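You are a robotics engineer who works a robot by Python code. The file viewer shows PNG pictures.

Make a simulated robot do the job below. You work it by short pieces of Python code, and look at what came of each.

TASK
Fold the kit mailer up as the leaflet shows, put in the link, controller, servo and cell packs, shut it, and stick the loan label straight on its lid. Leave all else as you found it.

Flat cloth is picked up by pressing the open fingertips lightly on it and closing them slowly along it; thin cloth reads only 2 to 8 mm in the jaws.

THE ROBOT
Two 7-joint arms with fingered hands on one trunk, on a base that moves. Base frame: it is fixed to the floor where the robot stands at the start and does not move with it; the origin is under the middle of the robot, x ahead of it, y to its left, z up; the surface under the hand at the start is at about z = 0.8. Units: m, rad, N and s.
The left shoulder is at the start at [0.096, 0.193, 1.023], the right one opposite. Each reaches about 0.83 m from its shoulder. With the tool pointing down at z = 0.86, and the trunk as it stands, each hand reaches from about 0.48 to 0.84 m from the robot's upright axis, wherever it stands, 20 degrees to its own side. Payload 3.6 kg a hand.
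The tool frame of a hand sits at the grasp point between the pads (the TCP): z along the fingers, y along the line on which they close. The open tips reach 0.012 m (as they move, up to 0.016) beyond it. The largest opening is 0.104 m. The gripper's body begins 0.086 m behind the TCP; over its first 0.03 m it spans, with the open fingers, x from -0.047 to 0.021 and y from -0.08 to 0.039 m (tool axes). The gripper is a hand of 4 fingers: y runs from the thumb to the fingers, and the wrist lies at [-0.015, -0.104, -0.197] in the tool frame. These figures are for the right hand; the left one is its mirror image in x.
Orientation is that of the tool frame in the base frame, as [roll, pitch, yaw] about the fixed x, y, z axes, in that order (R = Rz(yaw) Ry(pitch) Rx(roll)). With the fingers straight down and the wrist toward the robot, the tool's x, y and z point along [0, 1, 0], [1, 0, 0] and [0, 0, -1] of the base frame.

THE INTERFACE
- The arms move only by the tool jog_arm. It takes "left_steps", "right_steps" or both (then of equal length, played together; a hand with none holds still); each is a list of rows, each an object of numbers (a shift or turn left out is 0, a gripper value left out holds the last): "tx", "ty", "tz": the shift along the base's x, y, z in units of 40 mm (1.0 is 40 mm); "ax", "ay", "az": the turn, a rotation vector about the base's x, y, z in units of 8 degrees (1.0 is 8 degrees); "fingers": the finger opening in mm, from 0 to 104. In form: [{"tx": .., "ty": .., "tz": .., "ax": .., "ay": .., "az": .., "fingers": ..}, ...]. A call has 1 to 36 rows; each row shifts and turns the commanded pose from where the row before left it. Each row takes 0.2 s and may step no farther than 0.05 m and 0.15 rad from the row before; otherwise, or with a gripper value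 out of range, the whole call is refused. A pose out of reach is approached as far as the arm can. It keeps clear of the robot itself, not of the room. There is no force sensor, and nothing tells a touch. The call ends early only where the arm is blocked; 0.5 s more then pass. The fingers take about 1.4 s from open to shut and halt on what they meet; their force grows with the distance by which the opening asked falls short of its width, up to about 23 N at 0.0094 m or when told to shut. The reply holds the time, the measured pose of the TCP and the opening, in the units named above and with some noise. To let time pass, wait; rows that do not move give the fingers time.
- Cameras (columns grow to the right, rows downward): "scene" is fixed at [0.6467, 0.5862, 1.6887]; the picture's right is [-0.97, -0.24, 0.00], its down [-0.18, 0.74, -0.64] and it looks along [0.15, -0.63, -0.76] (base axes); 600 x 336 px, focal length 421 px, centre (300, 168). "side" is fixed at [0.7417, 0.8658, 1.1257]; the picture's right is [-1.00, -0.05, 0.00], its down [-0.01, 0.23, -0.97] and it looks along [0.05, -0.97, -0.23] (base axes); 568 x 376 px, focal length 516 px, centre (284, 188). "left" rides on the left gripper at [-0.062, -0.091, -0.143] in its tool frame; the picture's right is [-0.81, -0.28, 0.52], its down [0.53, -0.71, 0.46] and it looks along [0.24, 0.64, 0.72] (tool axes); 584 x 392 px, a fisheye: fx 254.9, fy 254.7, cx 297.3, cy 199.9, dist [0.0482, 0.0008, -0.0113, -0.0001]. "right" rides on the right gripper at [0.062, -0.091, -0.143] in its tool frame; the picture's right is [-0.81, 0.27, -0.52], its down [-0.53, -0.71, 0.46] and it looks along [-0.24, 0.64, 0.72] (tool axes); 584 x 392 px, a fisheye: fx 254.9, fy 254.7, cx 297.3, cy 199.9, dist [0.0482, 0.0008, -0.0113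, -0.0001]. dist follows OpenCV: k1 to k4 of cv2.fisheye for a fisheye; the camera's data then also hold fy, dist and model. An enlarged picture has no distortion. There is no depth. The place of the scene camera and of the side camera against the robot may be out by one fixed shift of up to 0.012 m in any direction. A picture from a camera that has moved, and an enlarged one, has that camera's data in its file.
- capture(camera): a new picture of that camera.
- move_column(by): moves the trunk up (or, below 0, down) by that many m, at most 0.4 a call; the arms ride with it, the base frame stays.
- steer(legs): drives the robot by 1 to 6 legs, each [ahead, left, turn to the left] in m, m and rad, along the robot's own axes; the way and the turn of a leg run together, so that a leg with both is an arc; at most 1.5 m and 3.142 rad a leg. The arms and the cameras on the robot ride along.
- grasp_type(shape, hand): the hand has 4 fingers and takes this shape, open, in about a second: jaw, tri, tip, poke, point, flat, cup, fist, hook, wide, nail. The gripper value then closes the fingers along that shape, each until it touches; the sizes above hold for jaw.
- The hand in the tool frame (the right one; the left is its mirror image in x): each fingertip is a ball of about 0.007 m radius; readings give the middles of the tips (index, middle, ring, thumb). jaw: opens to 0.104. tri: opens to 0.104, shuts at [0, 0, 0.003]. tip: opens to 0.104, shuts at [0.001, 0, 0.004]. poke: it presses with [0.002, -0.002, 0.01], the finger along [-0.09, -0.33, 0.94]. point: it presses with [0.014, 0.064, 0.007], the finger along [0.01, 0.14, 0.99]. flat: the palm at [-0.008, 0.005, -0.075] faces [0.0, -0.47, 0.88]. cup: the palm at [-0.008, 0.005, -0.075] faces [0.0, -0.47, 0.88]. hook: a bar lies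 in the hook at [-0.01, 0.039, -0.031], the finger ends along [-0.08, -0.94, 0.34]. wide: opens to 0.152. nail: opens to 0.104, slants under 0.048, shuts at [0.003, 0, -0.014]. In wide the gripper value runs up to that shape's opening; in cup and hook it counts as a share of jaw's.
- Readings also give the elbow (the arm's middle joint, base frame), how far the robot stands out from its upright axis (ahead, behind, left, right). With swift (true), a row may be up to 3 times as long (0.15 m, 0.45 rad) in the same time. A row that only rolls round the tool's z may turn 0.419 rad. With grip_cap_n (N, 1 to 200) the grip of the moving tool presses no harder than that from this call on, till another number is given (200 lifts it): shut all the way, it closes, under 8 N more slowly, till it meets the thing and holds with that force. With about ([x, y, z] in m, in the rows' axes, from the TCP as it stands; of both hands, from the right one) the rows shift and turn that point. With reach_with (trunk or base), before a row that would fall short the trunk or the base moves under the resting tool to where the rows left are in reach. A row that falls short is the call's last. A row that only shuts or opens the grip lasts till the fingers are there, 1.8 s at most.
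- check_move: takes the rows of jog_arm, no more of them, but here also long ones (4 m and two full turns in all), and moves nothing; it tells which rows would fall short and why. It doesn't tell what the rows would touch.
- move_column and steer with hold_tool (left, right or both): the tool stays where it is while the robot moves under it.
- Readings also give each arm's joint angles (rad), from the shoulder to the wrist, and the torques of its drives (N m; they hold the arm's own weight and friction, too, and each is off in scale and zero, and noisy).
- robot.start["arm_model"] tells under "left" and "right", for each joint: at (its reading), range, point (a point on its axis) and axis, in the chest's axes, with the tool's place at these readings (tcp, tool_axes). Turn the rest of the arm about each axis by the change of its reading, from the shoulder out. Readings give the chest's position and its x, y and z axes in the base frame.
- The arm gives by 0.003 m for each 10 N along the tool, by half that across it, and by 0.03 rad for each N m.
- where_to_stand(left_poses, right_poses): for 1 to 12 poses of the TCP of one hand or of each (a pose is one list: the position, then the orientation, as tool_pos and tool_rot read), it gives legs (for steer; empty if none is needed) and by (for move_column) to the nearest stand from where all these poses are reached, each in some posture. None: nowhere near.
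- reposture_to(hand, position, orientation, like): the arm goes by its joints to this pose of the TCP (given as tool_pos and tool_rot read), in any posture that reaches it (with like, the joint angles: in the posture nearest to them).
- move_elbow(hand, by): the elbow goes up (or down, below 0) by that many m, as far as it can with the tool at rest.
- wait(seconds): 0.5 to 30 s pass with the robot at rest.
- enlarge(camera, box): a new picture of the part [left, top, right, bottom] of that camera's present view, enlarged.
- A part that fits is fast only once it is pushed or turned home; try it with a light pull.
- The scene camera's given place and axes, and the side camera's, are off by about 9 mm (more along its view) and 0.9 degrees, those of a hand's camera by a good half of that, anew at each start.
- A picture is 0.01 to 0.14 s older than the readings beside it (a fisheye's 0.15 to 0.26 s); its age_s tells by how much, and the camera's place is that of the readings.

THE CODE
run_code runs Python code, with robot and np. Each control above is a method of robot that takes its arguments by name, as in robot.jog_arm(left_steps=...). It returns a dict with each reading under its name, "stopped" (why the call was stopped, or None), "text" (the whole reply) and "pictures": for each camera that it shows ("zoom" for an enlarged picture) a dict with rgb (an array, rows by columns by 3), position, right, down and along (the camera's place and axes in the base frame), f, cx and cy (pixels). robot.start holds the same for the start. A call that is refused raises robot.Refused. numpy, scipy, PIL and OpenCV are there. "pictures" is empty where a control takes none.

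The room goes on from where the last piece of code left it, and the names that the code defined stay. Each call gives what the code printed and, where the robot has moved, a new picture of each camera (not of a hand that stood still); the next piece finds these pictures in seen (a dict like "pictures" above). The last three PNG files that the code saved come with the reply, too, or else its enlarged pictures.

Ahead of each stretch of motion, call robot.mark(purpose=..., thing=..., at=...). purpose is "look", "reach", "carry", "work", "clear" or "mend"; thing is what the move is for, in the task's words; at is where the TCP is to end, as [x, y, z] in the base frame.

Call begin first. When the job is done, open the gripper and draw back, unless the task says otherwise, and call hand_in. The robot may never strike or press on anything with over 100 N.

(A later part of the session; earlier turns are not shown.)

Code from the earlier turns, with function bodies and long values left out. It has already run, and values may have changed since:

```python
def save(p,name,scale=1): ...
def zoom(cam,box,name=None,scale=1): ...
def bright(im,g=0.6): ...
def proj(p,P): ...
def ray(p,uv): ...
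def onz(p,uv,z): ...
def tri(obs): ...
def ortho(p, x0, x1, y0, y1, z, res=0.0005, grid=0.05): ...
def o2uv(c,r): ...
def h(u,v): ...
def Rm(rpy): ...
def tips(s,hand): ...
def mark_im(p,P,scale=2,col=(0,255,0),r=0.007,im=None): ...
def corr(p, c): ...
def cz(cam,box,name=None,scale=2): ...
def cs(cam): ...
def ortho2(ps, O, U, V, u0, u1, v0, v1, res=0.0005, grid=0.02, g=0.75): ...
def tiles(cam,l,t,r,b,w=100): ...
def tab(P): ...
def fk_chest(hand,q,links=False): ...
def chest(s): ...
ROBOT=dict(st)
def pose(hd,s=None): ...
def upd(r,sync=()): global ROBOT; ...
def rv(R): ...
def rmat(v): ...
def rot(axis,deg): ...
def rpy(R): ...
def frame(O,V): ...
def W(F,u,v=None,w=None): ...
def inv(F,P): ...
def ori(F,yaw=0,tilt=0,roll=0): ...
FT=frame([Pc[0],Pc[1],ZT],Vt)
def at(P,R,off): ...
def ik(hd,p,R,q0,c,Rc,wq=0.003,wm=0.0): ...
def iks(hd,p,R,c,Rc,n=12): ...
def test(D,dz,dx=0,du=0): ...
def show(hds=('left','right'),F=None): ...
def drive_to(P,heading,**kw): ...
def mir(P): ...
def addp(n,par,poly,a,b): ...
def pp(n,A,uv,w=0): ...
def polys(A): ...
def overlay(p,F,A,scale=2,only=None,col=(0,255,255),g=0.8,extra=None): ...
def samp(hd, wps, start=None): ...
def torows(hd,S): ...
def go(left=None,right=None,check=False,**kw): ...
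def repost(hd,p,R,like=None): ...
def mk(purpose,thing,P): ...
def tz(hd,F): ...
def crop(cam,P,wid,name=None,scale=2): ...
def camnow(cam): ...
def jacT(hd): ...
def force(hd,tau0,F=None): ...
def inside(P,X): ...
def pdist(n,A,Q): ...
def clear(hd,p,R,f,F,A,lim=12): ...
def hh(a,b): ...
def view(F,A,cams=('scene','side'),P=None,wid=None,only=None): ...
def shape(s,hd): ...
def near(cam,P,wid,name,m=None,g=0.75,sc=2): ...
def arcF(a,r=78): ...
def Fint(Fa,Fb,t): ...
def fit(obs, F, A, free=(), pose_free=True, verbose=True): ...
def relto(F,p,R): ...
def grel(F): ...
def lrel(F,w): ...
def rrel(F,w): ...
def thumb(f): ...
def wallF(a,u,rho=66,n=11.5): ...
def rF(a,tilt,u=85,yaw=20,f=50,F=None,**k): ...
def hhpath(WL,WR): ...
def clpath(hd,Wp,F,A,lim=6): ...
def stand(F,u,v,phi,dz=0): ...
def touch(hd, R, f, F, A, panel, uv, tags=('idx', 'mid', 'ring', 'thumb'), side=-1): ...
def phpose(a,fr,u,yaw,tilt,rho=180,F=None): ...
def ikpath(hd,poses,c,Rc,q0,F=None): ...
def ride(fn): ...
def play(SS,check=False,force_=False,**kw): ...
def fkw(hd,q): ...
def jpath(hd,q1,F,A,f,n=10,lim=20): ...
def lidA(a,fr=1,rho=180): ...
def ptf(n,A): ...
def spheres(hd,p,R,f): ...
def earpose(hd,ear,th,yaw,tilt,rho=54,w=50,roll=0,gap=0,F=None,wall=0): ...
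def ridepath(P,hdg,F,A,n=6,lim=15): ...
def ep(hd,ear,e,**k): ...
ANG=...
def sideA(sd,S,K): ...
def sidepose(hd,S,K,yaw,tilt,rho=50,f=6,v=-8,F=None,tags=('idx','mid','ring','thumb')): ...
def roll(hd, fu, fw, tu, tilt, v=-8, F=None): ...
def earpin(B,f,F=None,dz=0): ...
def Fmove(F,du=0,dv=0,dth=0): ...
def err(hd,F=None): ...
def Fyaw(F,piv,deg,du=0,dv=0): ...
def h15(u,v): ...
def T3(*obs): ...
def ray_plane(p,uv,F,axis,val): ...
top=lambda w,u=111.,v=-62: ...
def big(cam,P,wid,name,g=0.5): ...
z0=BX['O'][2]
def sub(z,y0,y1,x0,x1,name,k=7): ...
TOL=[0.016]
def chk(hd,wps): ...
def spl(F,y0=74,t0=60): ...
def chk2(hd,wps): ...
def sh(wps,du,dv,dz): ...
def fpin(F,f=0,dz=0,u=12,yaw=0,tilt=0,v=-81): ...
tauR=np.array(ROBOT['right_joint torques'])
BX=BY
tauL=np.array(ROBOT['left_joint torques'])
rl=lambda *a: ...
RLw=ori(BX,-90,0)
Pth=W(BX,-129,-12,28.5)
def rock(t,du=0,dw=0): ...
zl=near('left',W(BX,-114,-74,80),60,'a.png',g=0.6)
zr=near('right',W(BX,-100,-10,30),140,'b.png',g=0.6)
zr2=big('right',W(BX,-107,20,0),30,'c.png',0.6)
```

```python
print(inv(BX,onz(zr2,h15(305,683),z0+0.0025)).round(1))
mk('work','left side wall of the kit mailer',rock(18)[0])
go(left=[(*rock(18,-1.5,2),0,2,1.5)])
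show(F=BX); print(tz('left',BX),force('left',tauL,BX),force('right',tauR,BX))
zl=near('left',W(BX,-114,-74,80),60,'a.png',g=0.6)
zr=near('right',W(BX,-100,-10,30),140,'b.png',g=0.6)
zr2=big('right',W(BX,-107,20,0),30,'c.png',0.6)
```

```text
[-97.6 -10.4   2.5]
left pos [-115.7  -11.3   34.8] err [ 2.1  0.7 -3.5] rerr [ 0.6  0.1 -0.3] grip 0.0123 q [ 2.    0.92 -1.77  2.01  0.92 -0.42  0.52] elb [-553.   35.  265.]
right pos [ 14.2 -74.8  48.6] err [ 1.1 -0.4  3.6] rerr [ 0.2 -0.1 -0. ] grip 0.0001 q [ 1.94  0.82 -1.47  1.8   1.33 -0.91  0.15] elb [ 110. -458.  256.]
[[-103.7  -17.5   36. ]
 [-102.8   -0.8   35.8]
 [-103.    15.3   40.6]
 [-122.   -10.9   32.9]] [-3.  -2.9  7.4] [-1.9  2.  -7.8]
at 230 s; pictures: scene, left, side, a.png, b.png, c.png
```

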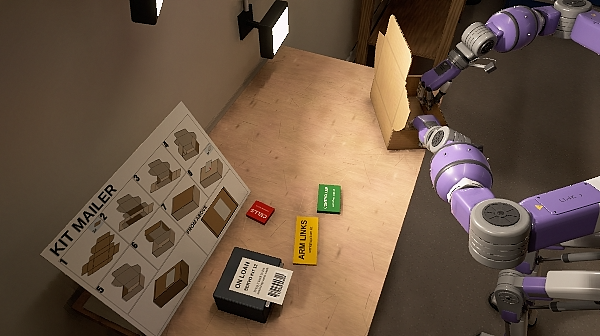

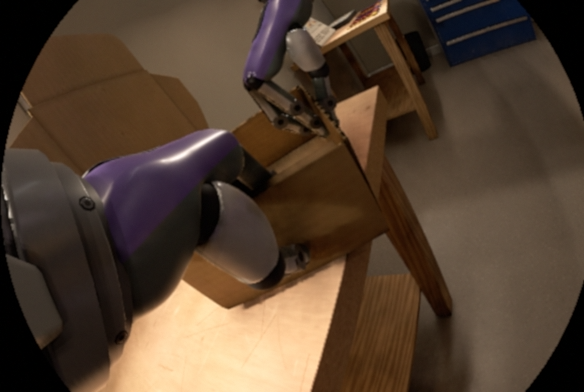

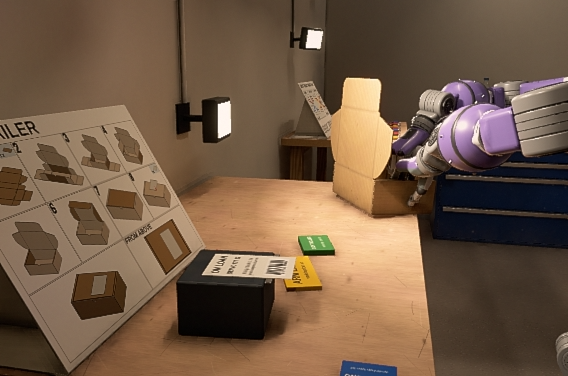

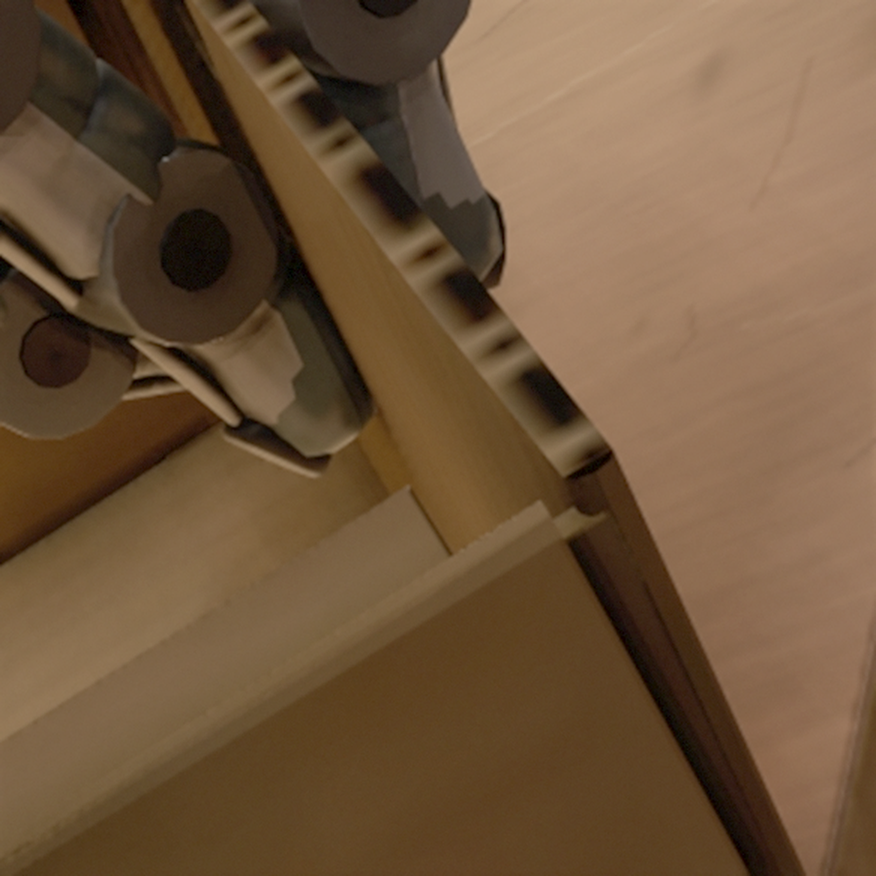

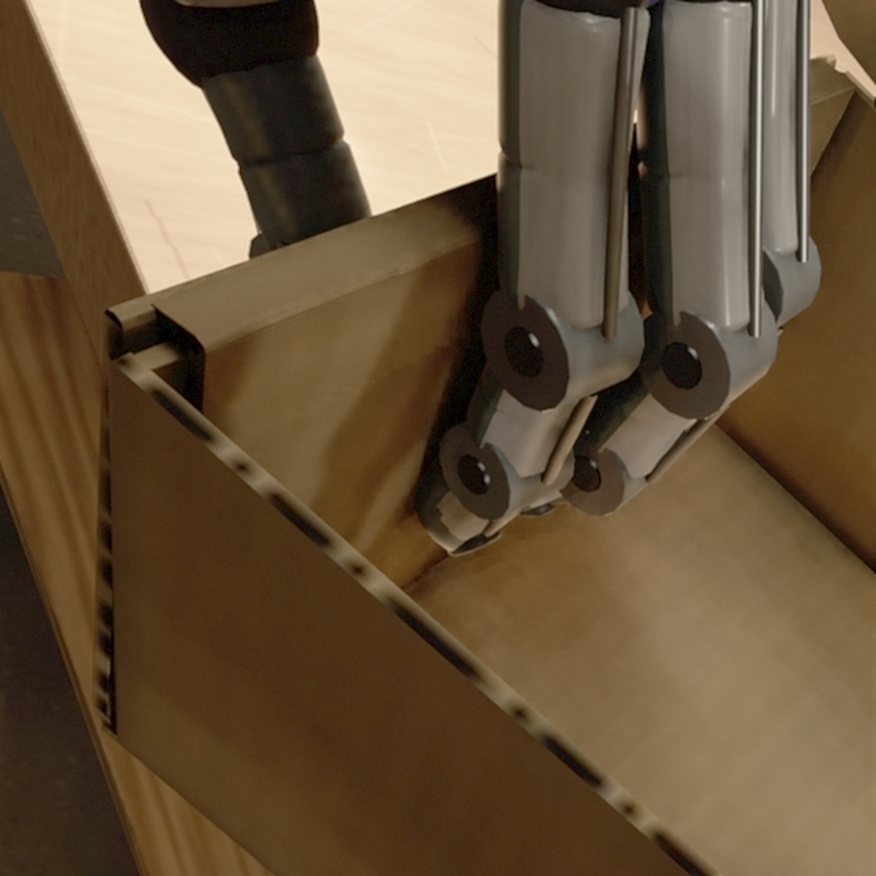

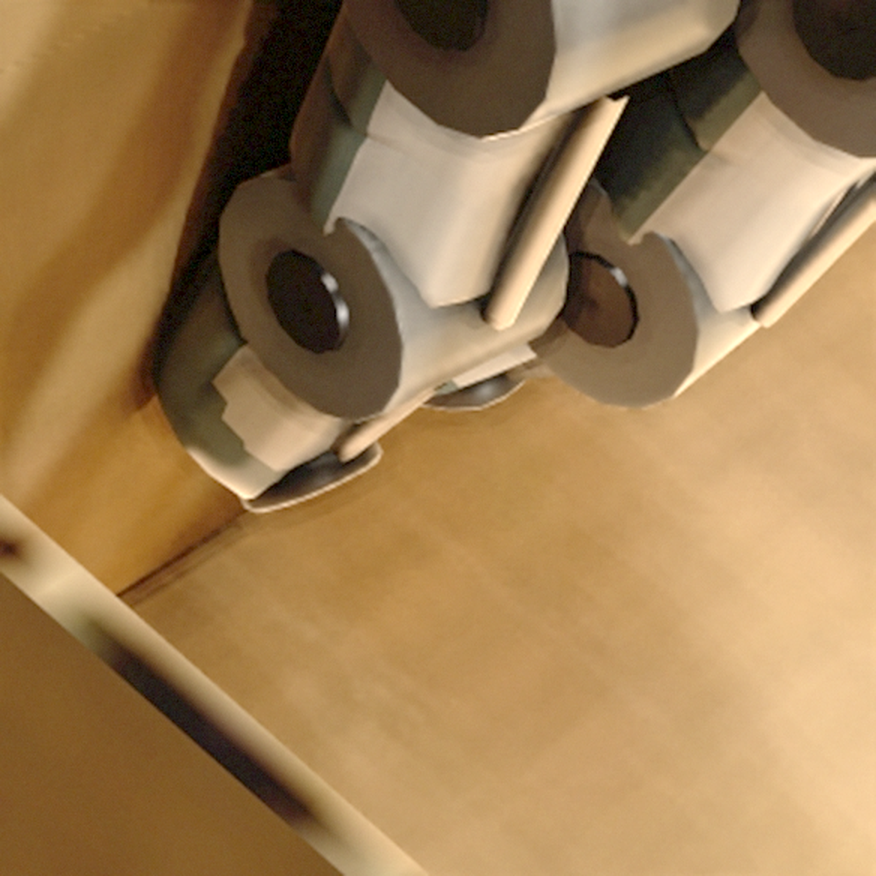

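```python
mk('work','left side wall of the kit mailer',W(BX,-114.5,-12,29))
go(left=[(W(BX,-115,-12,33),ori(BX,-90,9),0,3,3),(W(BX,-114.5,-12,29),ori(BX,-90,3),7,2,2)])
show(F=BX); print(tz('left',BX),force('left',tauL,BX),force('right',tauR,BX))
zr1=big('right',W(BX,-107,20,0),30,'a.png',0.6)
mk('clear','left side wall of the kit mailer',W(BX,-113,-12,31))
go(left=[(W(BX,-113,-12,31),None,26,2,2)])
show(F=BX); print(tz('left',BX),force('left',tauL,BX),force('right',tauR,BX))
zr=near('right',W(BX,-100,-10,30),140,'b.png',g=0.6)
zr2=big('right',W(BX,-107,20,0),30,'c.png',0.6)
```

```text
left pos [-112.6  -10.8   30.3] err [1.9 1.2 1.3] rerr [ 0.4 -0.8 -0.2] grip 0.0116 q [ 2.18  0.77 -1.88  1.91  1.23 -0.62  0.4 ] elb [-505.   42.  298.]
right pos [ 16.2 -73.9  48.3] err [3.2 0.6 3.3] rerr [ 0.1 -0.2 -0. ] grip 0.0001 q [ 1.94  0.82 -1.47  1.8   1.33 -0.91  0.15] elb [ 108. -459.  252.]
[[-100.8  -16.7   27.9]
 [-101.1    0.7   27.9]
 [ -99.3   16.    31.4]
 [-121.   -10.7   27.3]] [ 3.  -1.7 -5.8] [-4.1 -1.1 -6.8]
left pos [-113.3  -11.4   27. ] err [-0.3  0.6 -4. ] rerr [ 0.4 -0.5 -0.3] grip 0.0257 q [ 2.17  0.76 -1.88  1.91  1.23 -0.62  0.4 ] elb [-507.   44.  297.]
right pos [ 15.9 -74.   48.3] err [2.8 0.5 3.3] rerr [ 0.1 -0.1 -0. ] grip 0.0001 q [ 1.94  0.82 -1.47  1.8   1.33 -0.91  0.15] elb [ 108. -459.  252.]
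[[ -92.7  -17.1   23.7]
 [ -92.5    0.4   24.3]
 [ -93.2   15.9   29. ]
 [-134.2  -11.9   22.5]] [-1.8 -0.7  2.5] [-2.4  0.4 -7.8]
at 233 s; pictures: scene, left, side, a.png, b.png, c.png
```

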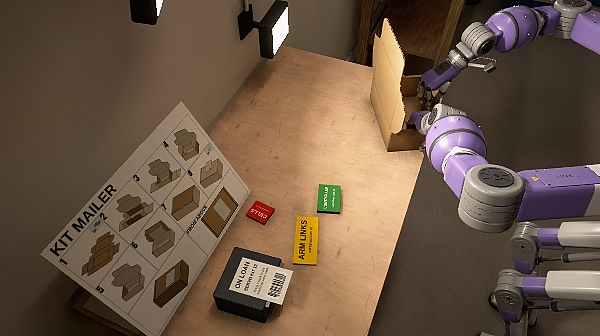

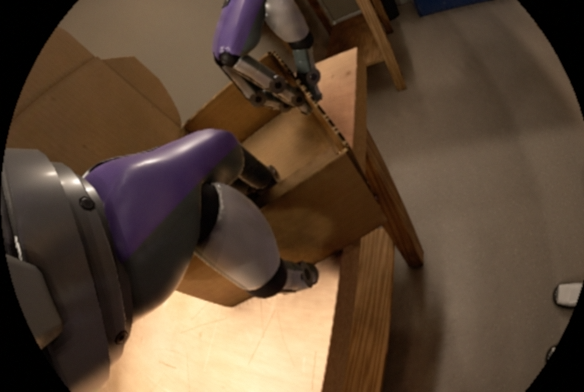

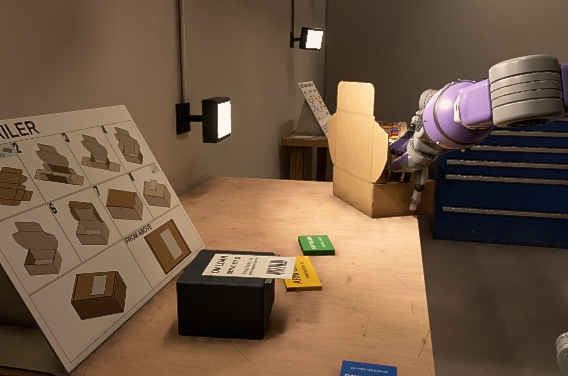

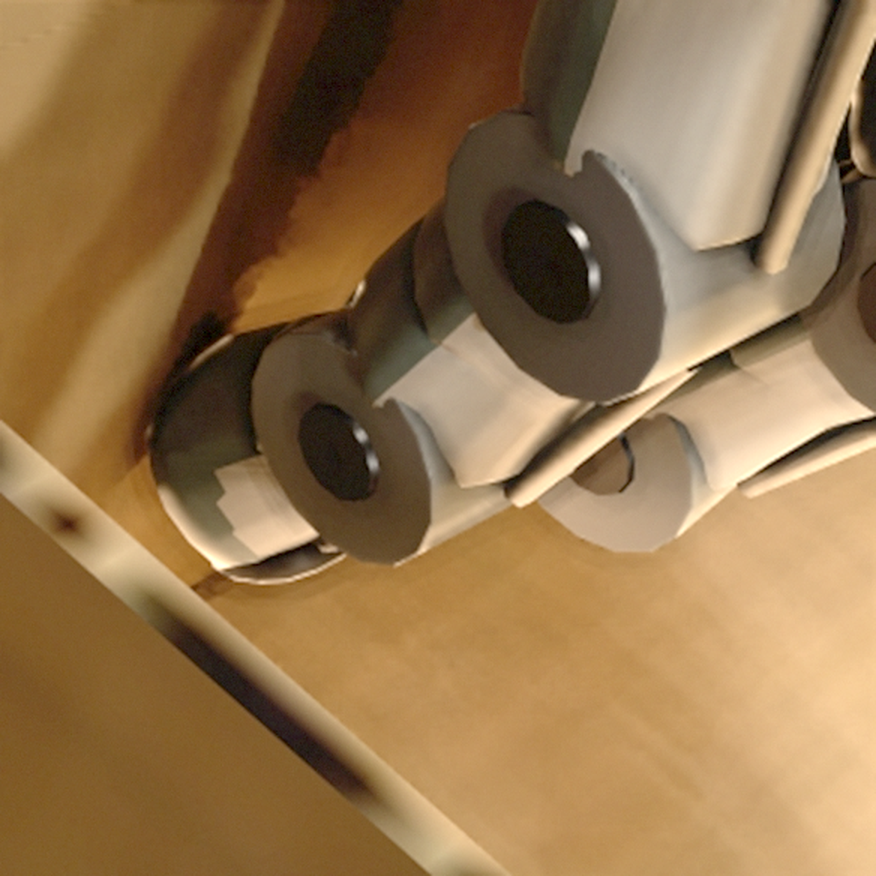

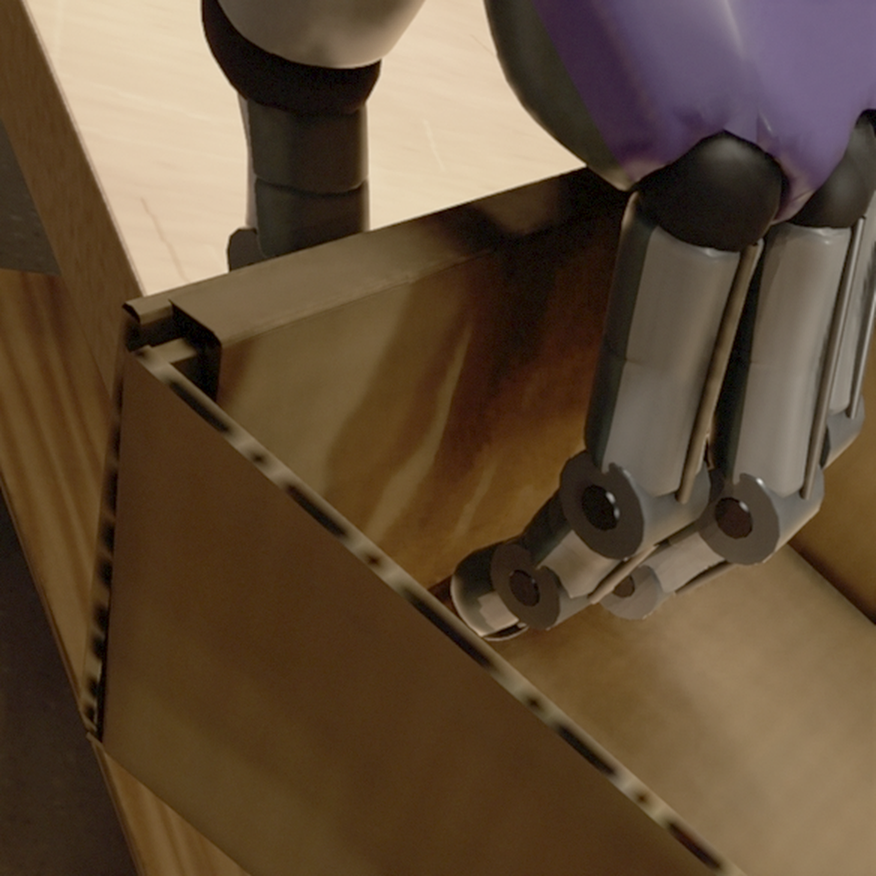

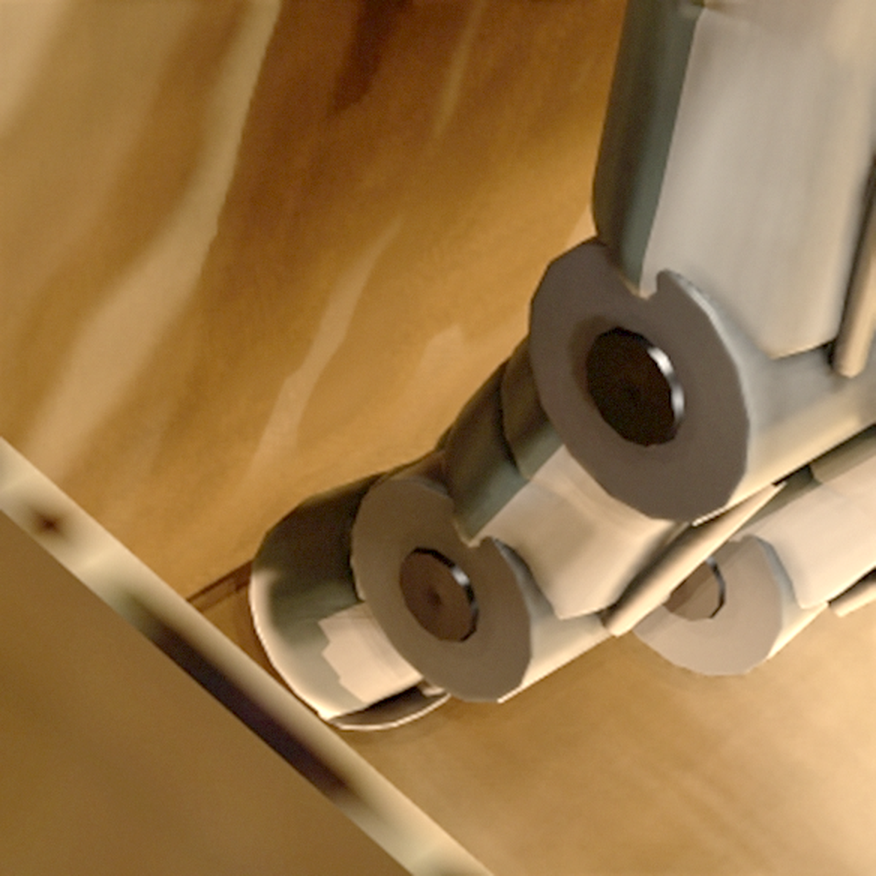

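```python
mk('clear','left side wall of the kit mailer',W(BX,-109,-12,112))
go(left=[(W(BX,-109,-12,40),None,36,5),(W(BX,-109,-12,112),None,36,25)])
show(F=BX)
zr=near('right',W(BX,-100,-10,30),140,'b.png',g=0.6)
zr2=big('right',W(BX,-103,40,0),30,'c.png',0.6)
zl=near('left',W(BX,-110,-74,80),60,'a.png',g=0.6)
```

```text
left pos [-108.5  -12.5  108.1] err [ 0.5 -0.5 -3.9] rerr [ 0.4 -0.5 -0.3] grip 0.0333 q [ 2.32  0.78 -1.8   1.93  1.44 -0.75  0.33] elb [-508.   38.  336.]
right pos [ 15.8 -74.   48.3] err [2.7 0.4 3.3] rerr [ 0.1 -0.1 -0. ] grip 0.0001 q [ 1.93  0.82 -1.47  1.8   1.33 -0.91  0.15] elb [ 108. -459.  256.]
at 234 s; pictures: scene, left, side, b.png, c.png, a.png
```

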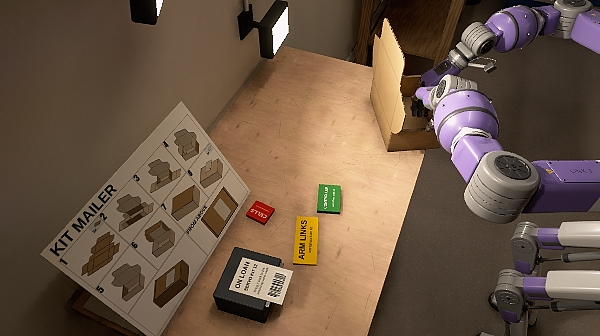

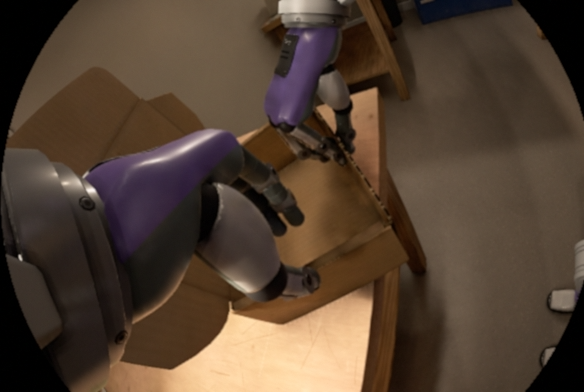

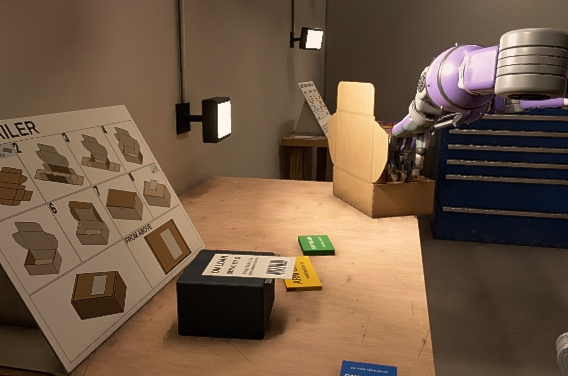

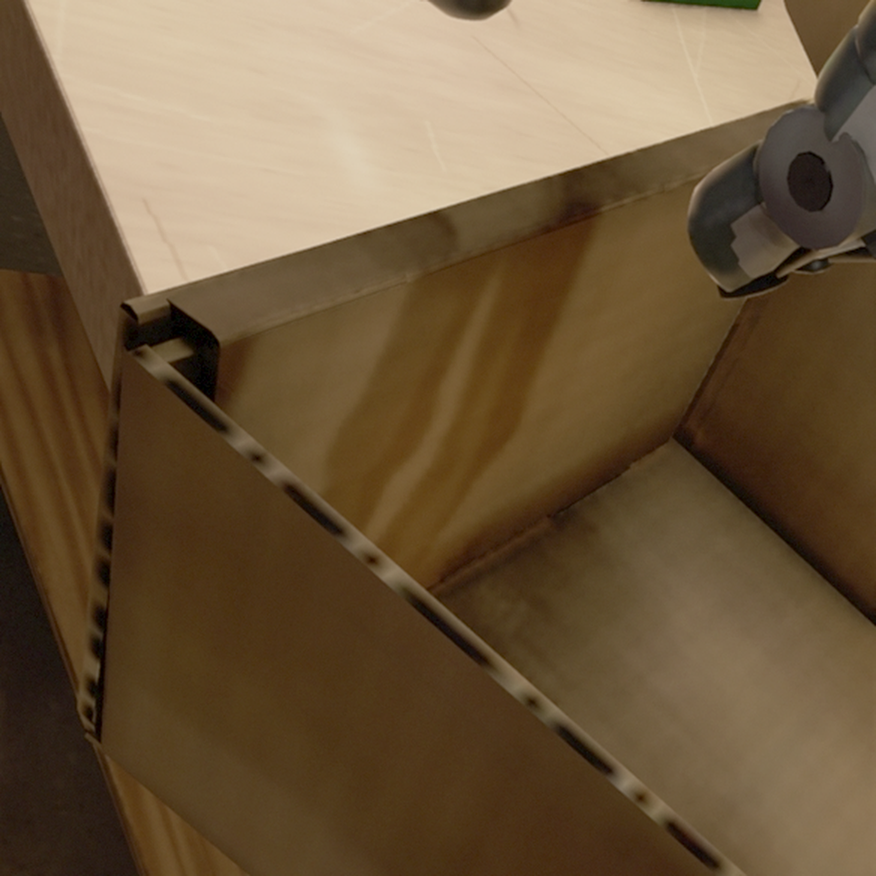

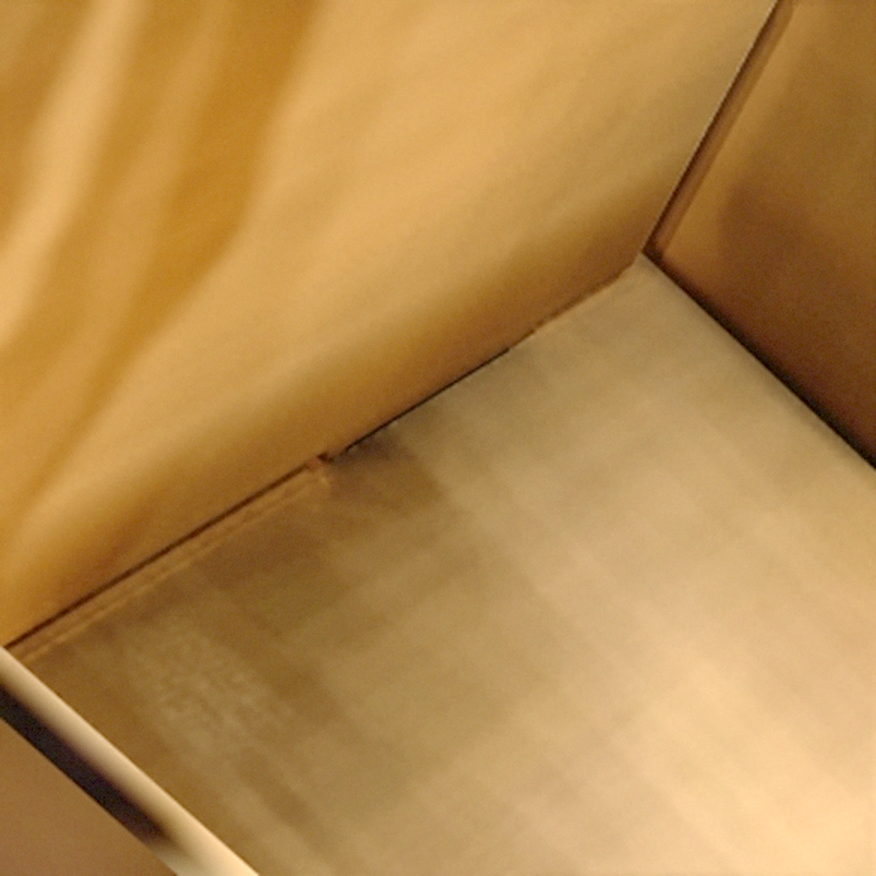

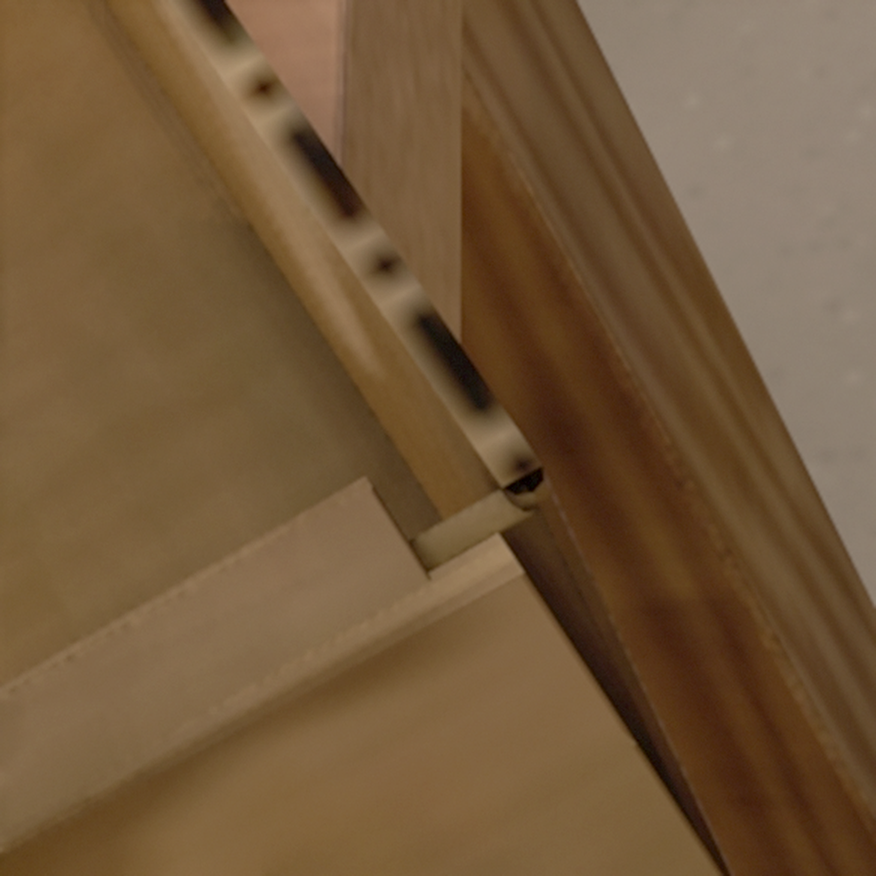

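```python
X,r=tri([(zl,h15(367,478)),(zr,h15(218,340))]); cu=inv(BX,X); print(cu.round(1),r)
X2,r=tri([(zl,h15(500,535)),(zr,h15(140,312))]); print(inv(BX,X2).round(1),r)
Rt=ori(BX,-90,-6); th=lambda w,u=cu[0]-2.5,v=8: at(W(BX,u,v,w),Rt,[0,-25.5,2.5])
WL=[(th(104),Rt,36,16,4),(th(94),Rt,36,6),(th(83),Rt,36,3)]
hhpath(WL,None); print(clear('left',*WL[-1][:3],BX,dict(ANG,SL=90,TL=92,IL=88),15))
tauL=np.array(ROBOT['left_joint torques'])
mk('work','left side wall of the kit mailer',th(83))
go(left=WL)
show(F=BX); print(tz('left',BX),force('left',tauL,BX))
zr=near('right',W(BX,-100,-10,50),140,'b.png',g=0.6)
zr2=big('right',W(BX,-103,40,0),30,'c.png',0.6)
```

```text
[-110.4  -70.8   78.9] [0.0009, 0.0009]
[-116.9  -74.8   78.2] [0.0007, 0.0007]
rows 9 1 hands min idx/idx:45 at 4
thumb-eBL:10 thumb-SL:-2 thumb-TL:-6 thumb-IL:-5
left pos [-84.8   7.7  89.1] err [ 2.5 -0.3  6.3] rerr [ 0.3 -0.1 -0.4] grip 0.0367 q [ 2.32  0.6  -1.83  1.68  1.6  -0.87  0.18] elb [-452.   34.  341.]
right pos [ 13.8 -74.8  47.9] err [ 0.7 -0.3  2.9] rerr [ 0.2 -0.1 -0. ] grip 0.0001 q [ 1.93  0.82 -1.47  1.8   1.33 -0.91  0.15] elb [ 105. -456.  257.]
[[ -61.4    1.2   82.8]
 [ -60.5   19.3   82.5]
 [ -59.7   35.5   86.2]
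 [-112.6    9.5   88.9]] [ -0.7   0.1 -13.5]
at 236 s; pictures: scene, left, side, b.png, c.png
```

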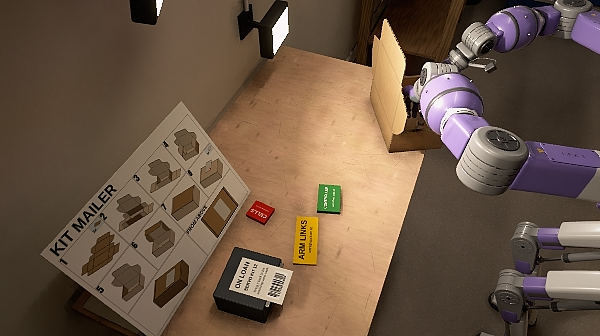

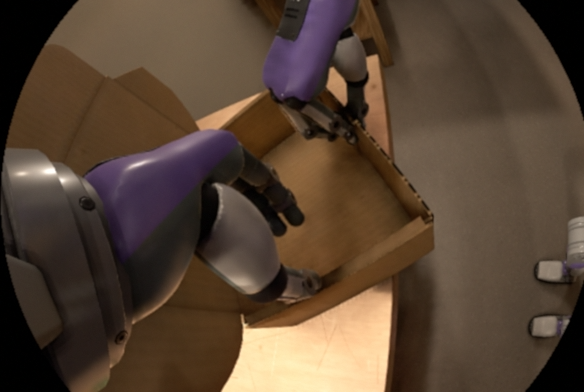

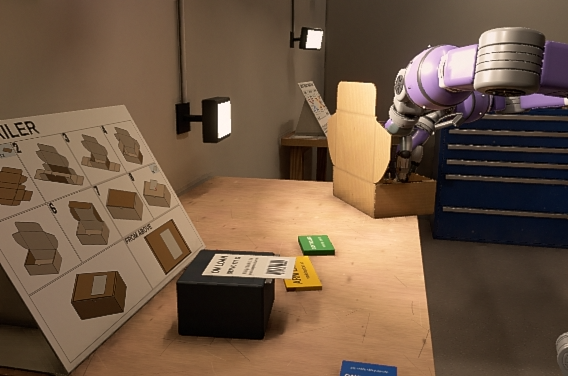

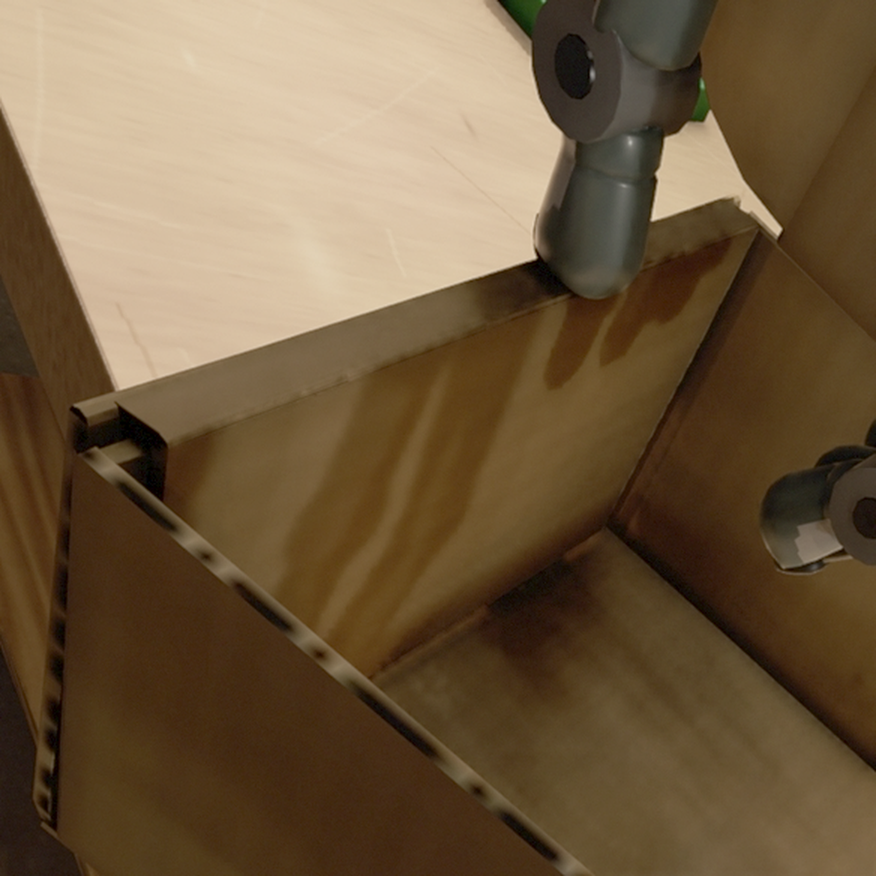

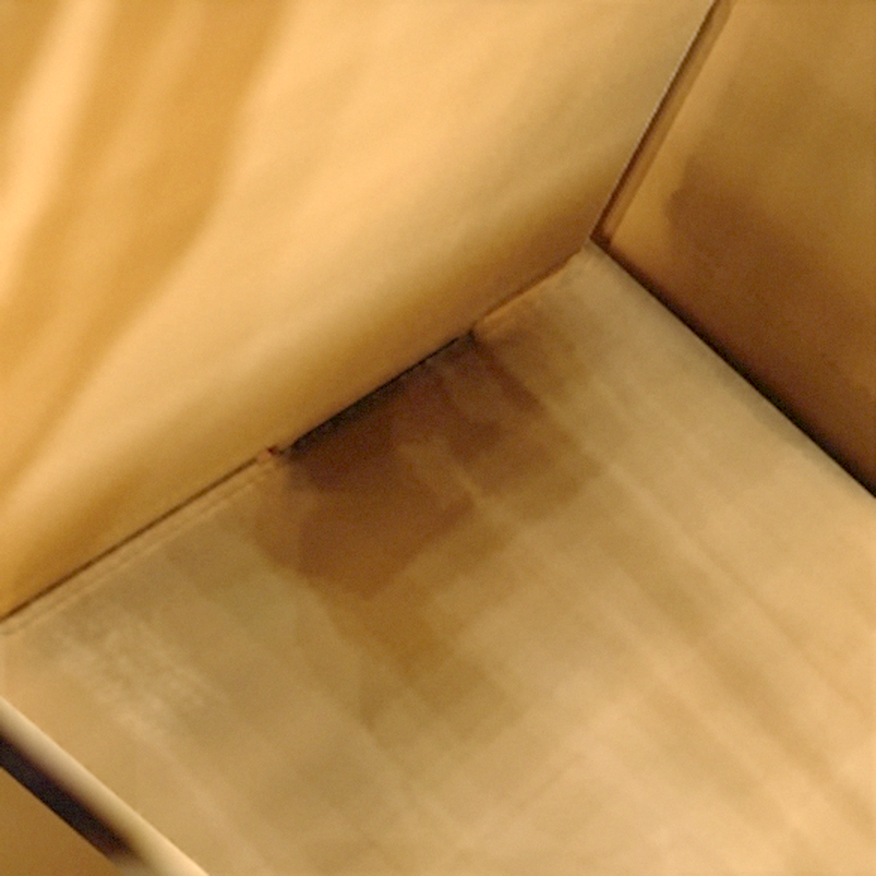

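```python
TOL[0]=0.022
go(left=[(th(76,u=cu[0]-3),Rt,36,1.8)])
show(F=BX); print(tz('left',BX),force('left',tauL,BX))
zr=near('right',W(BX,-100,-10,50),140,'b.png',g=0.6)
zr2=big('right',W(BX,-103,40,0),30,'c.png',0.6); sub(zr2,190,330,150,340,'a.png',6)
```

```text
left pos [-84.   10.9  88.5] err [ 3.7  2.9 12.7] rerr [ 0.3  0.4 -0.4] grip 0.0367 q [ 2.31  0.59 -1.82  1.66  1.61 -0.88  0.17] elb [-451.   35.  340.]
right pos [ 13.7 -74.9  47.9] err [ 0.7 -0.4  2.9] rerr [ 0.2 -0.2 -0. ] grip 0.0001 q [ 1.93  0.82 -1.47  1.8   1.33 -0.91  0.15] elb [ 105. -456.  257.]
[[ -60.8    4.4   82. ]
 [ -59.9   22.5   81.7]
 [ -58.9   38.6   85.4]
 [-110.8   11.3   87.4]] [  0.    0.2 -26.9]
at 238 s; pictures: scene, side, b.png, c.png, a.png
```

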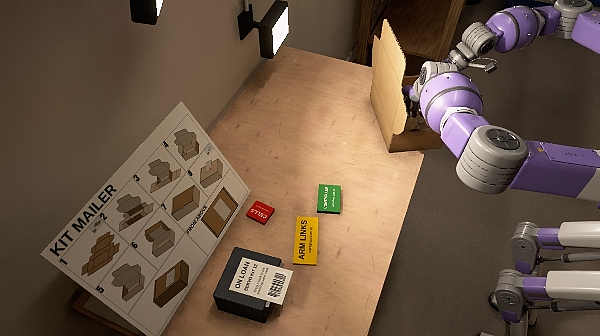

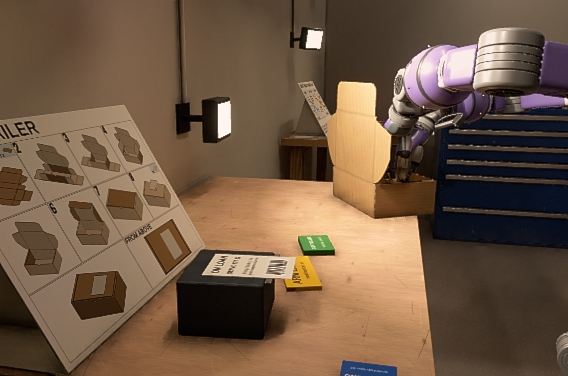

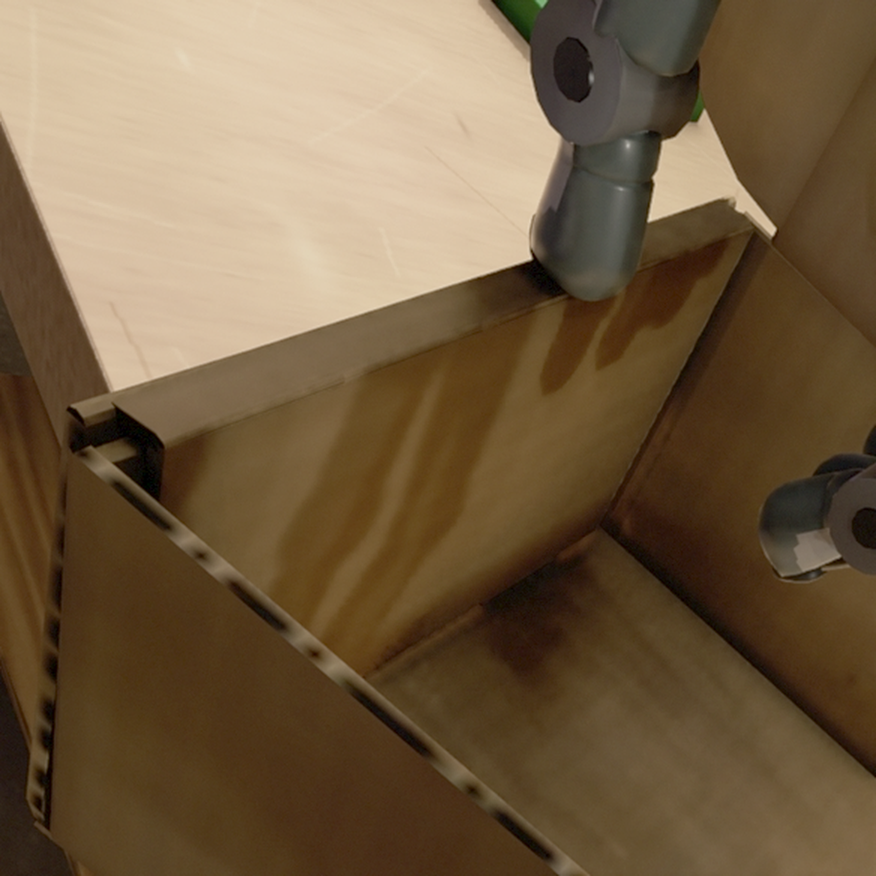

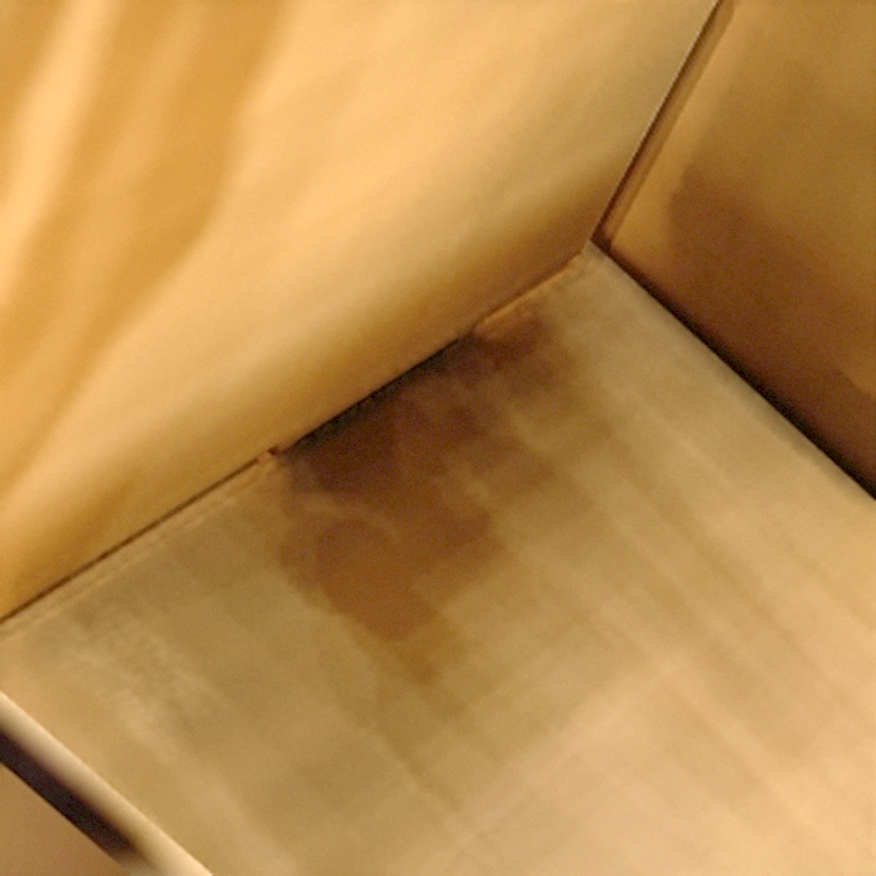

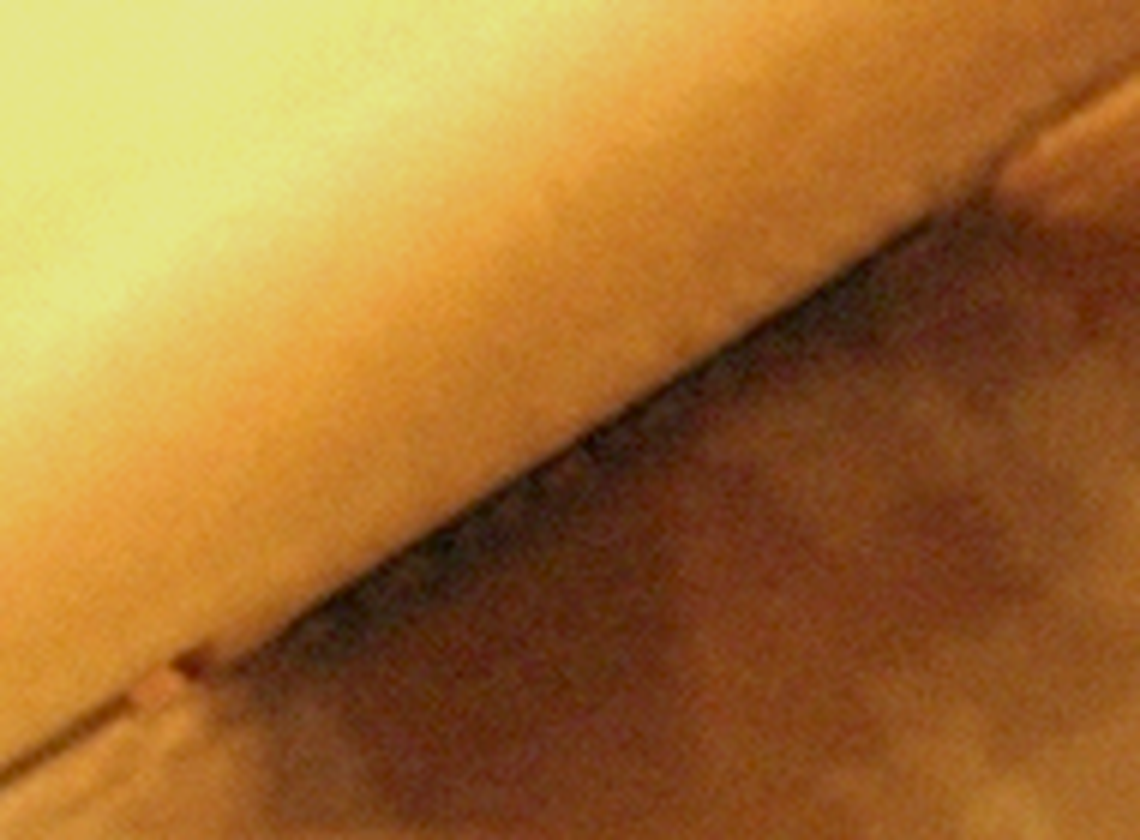

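```python
TOL[0]=0.016; ANG.update(SL=90,TL=92,IL=88)
print(inv(FT,np.r_[ROBOT['robot x, y, heading'][:2],0.8]).round(), ROBOT['robot x, y, heading'])
WL=[(th(112,u=cu[0]-3,v=4),Rt,40,12),(W(FT,-430,0,165),ori(FT,-35,3),60,35),(W(FT,-560,40,170),ori(FT,-15,5),80,40)]
clpath('left',WL,BX,ANG,15); print(chk2('left',WL))
mk('clear','left side wall of the kit mailer',WL[-1][0])
go(left=WL)
show(F=FT)
zr2=big('right',W(BX,-103,40,0),30,'c.png',0.6); sub(zr2,190,330,150,340,'c.png',6)
cz('scene',[20,95,265,336],'a.png')
cz('side',[0,95,215,376],'b.png')
```

```text
[-354. -502.    2.] [0.0064, -0.1903, -0.31]
  left 0 thumb-eBL:12 thumb-SL:-2 thumb-TL:-4 thumb-IL:-3
  left 1 thumb-SL:6 thumb-TL:5 thumb-IL:6
  left 2 thumb-SL:15 thumb-TL:14 thumb-IL:15
  left 7 ring-dL:10
  left 8 ring-dL:11
13 every row is in reach
left pos [-556.7   43.4  166.5] err [ 3.3  3.4 -3.5] rerr [-0.   0.2 -0.3] grip 0.0825 q [ 2.52  1.38 -1.8   2.16  1.22 -1.09  0.78] elb [-819. -262.  328.]
right pos [-181.1   29.3   50.1] err [0.5 0.1 2.6] rerr [0.1 0.1 0.2] grip 0.0001 q [ 1.94  0.82 -1.48  1.8   1.34 -0.91  0.15] elb [  84. -260.  260.]
at 241 s; pictures: scene, left, side, c.png, a.png, b.png
```

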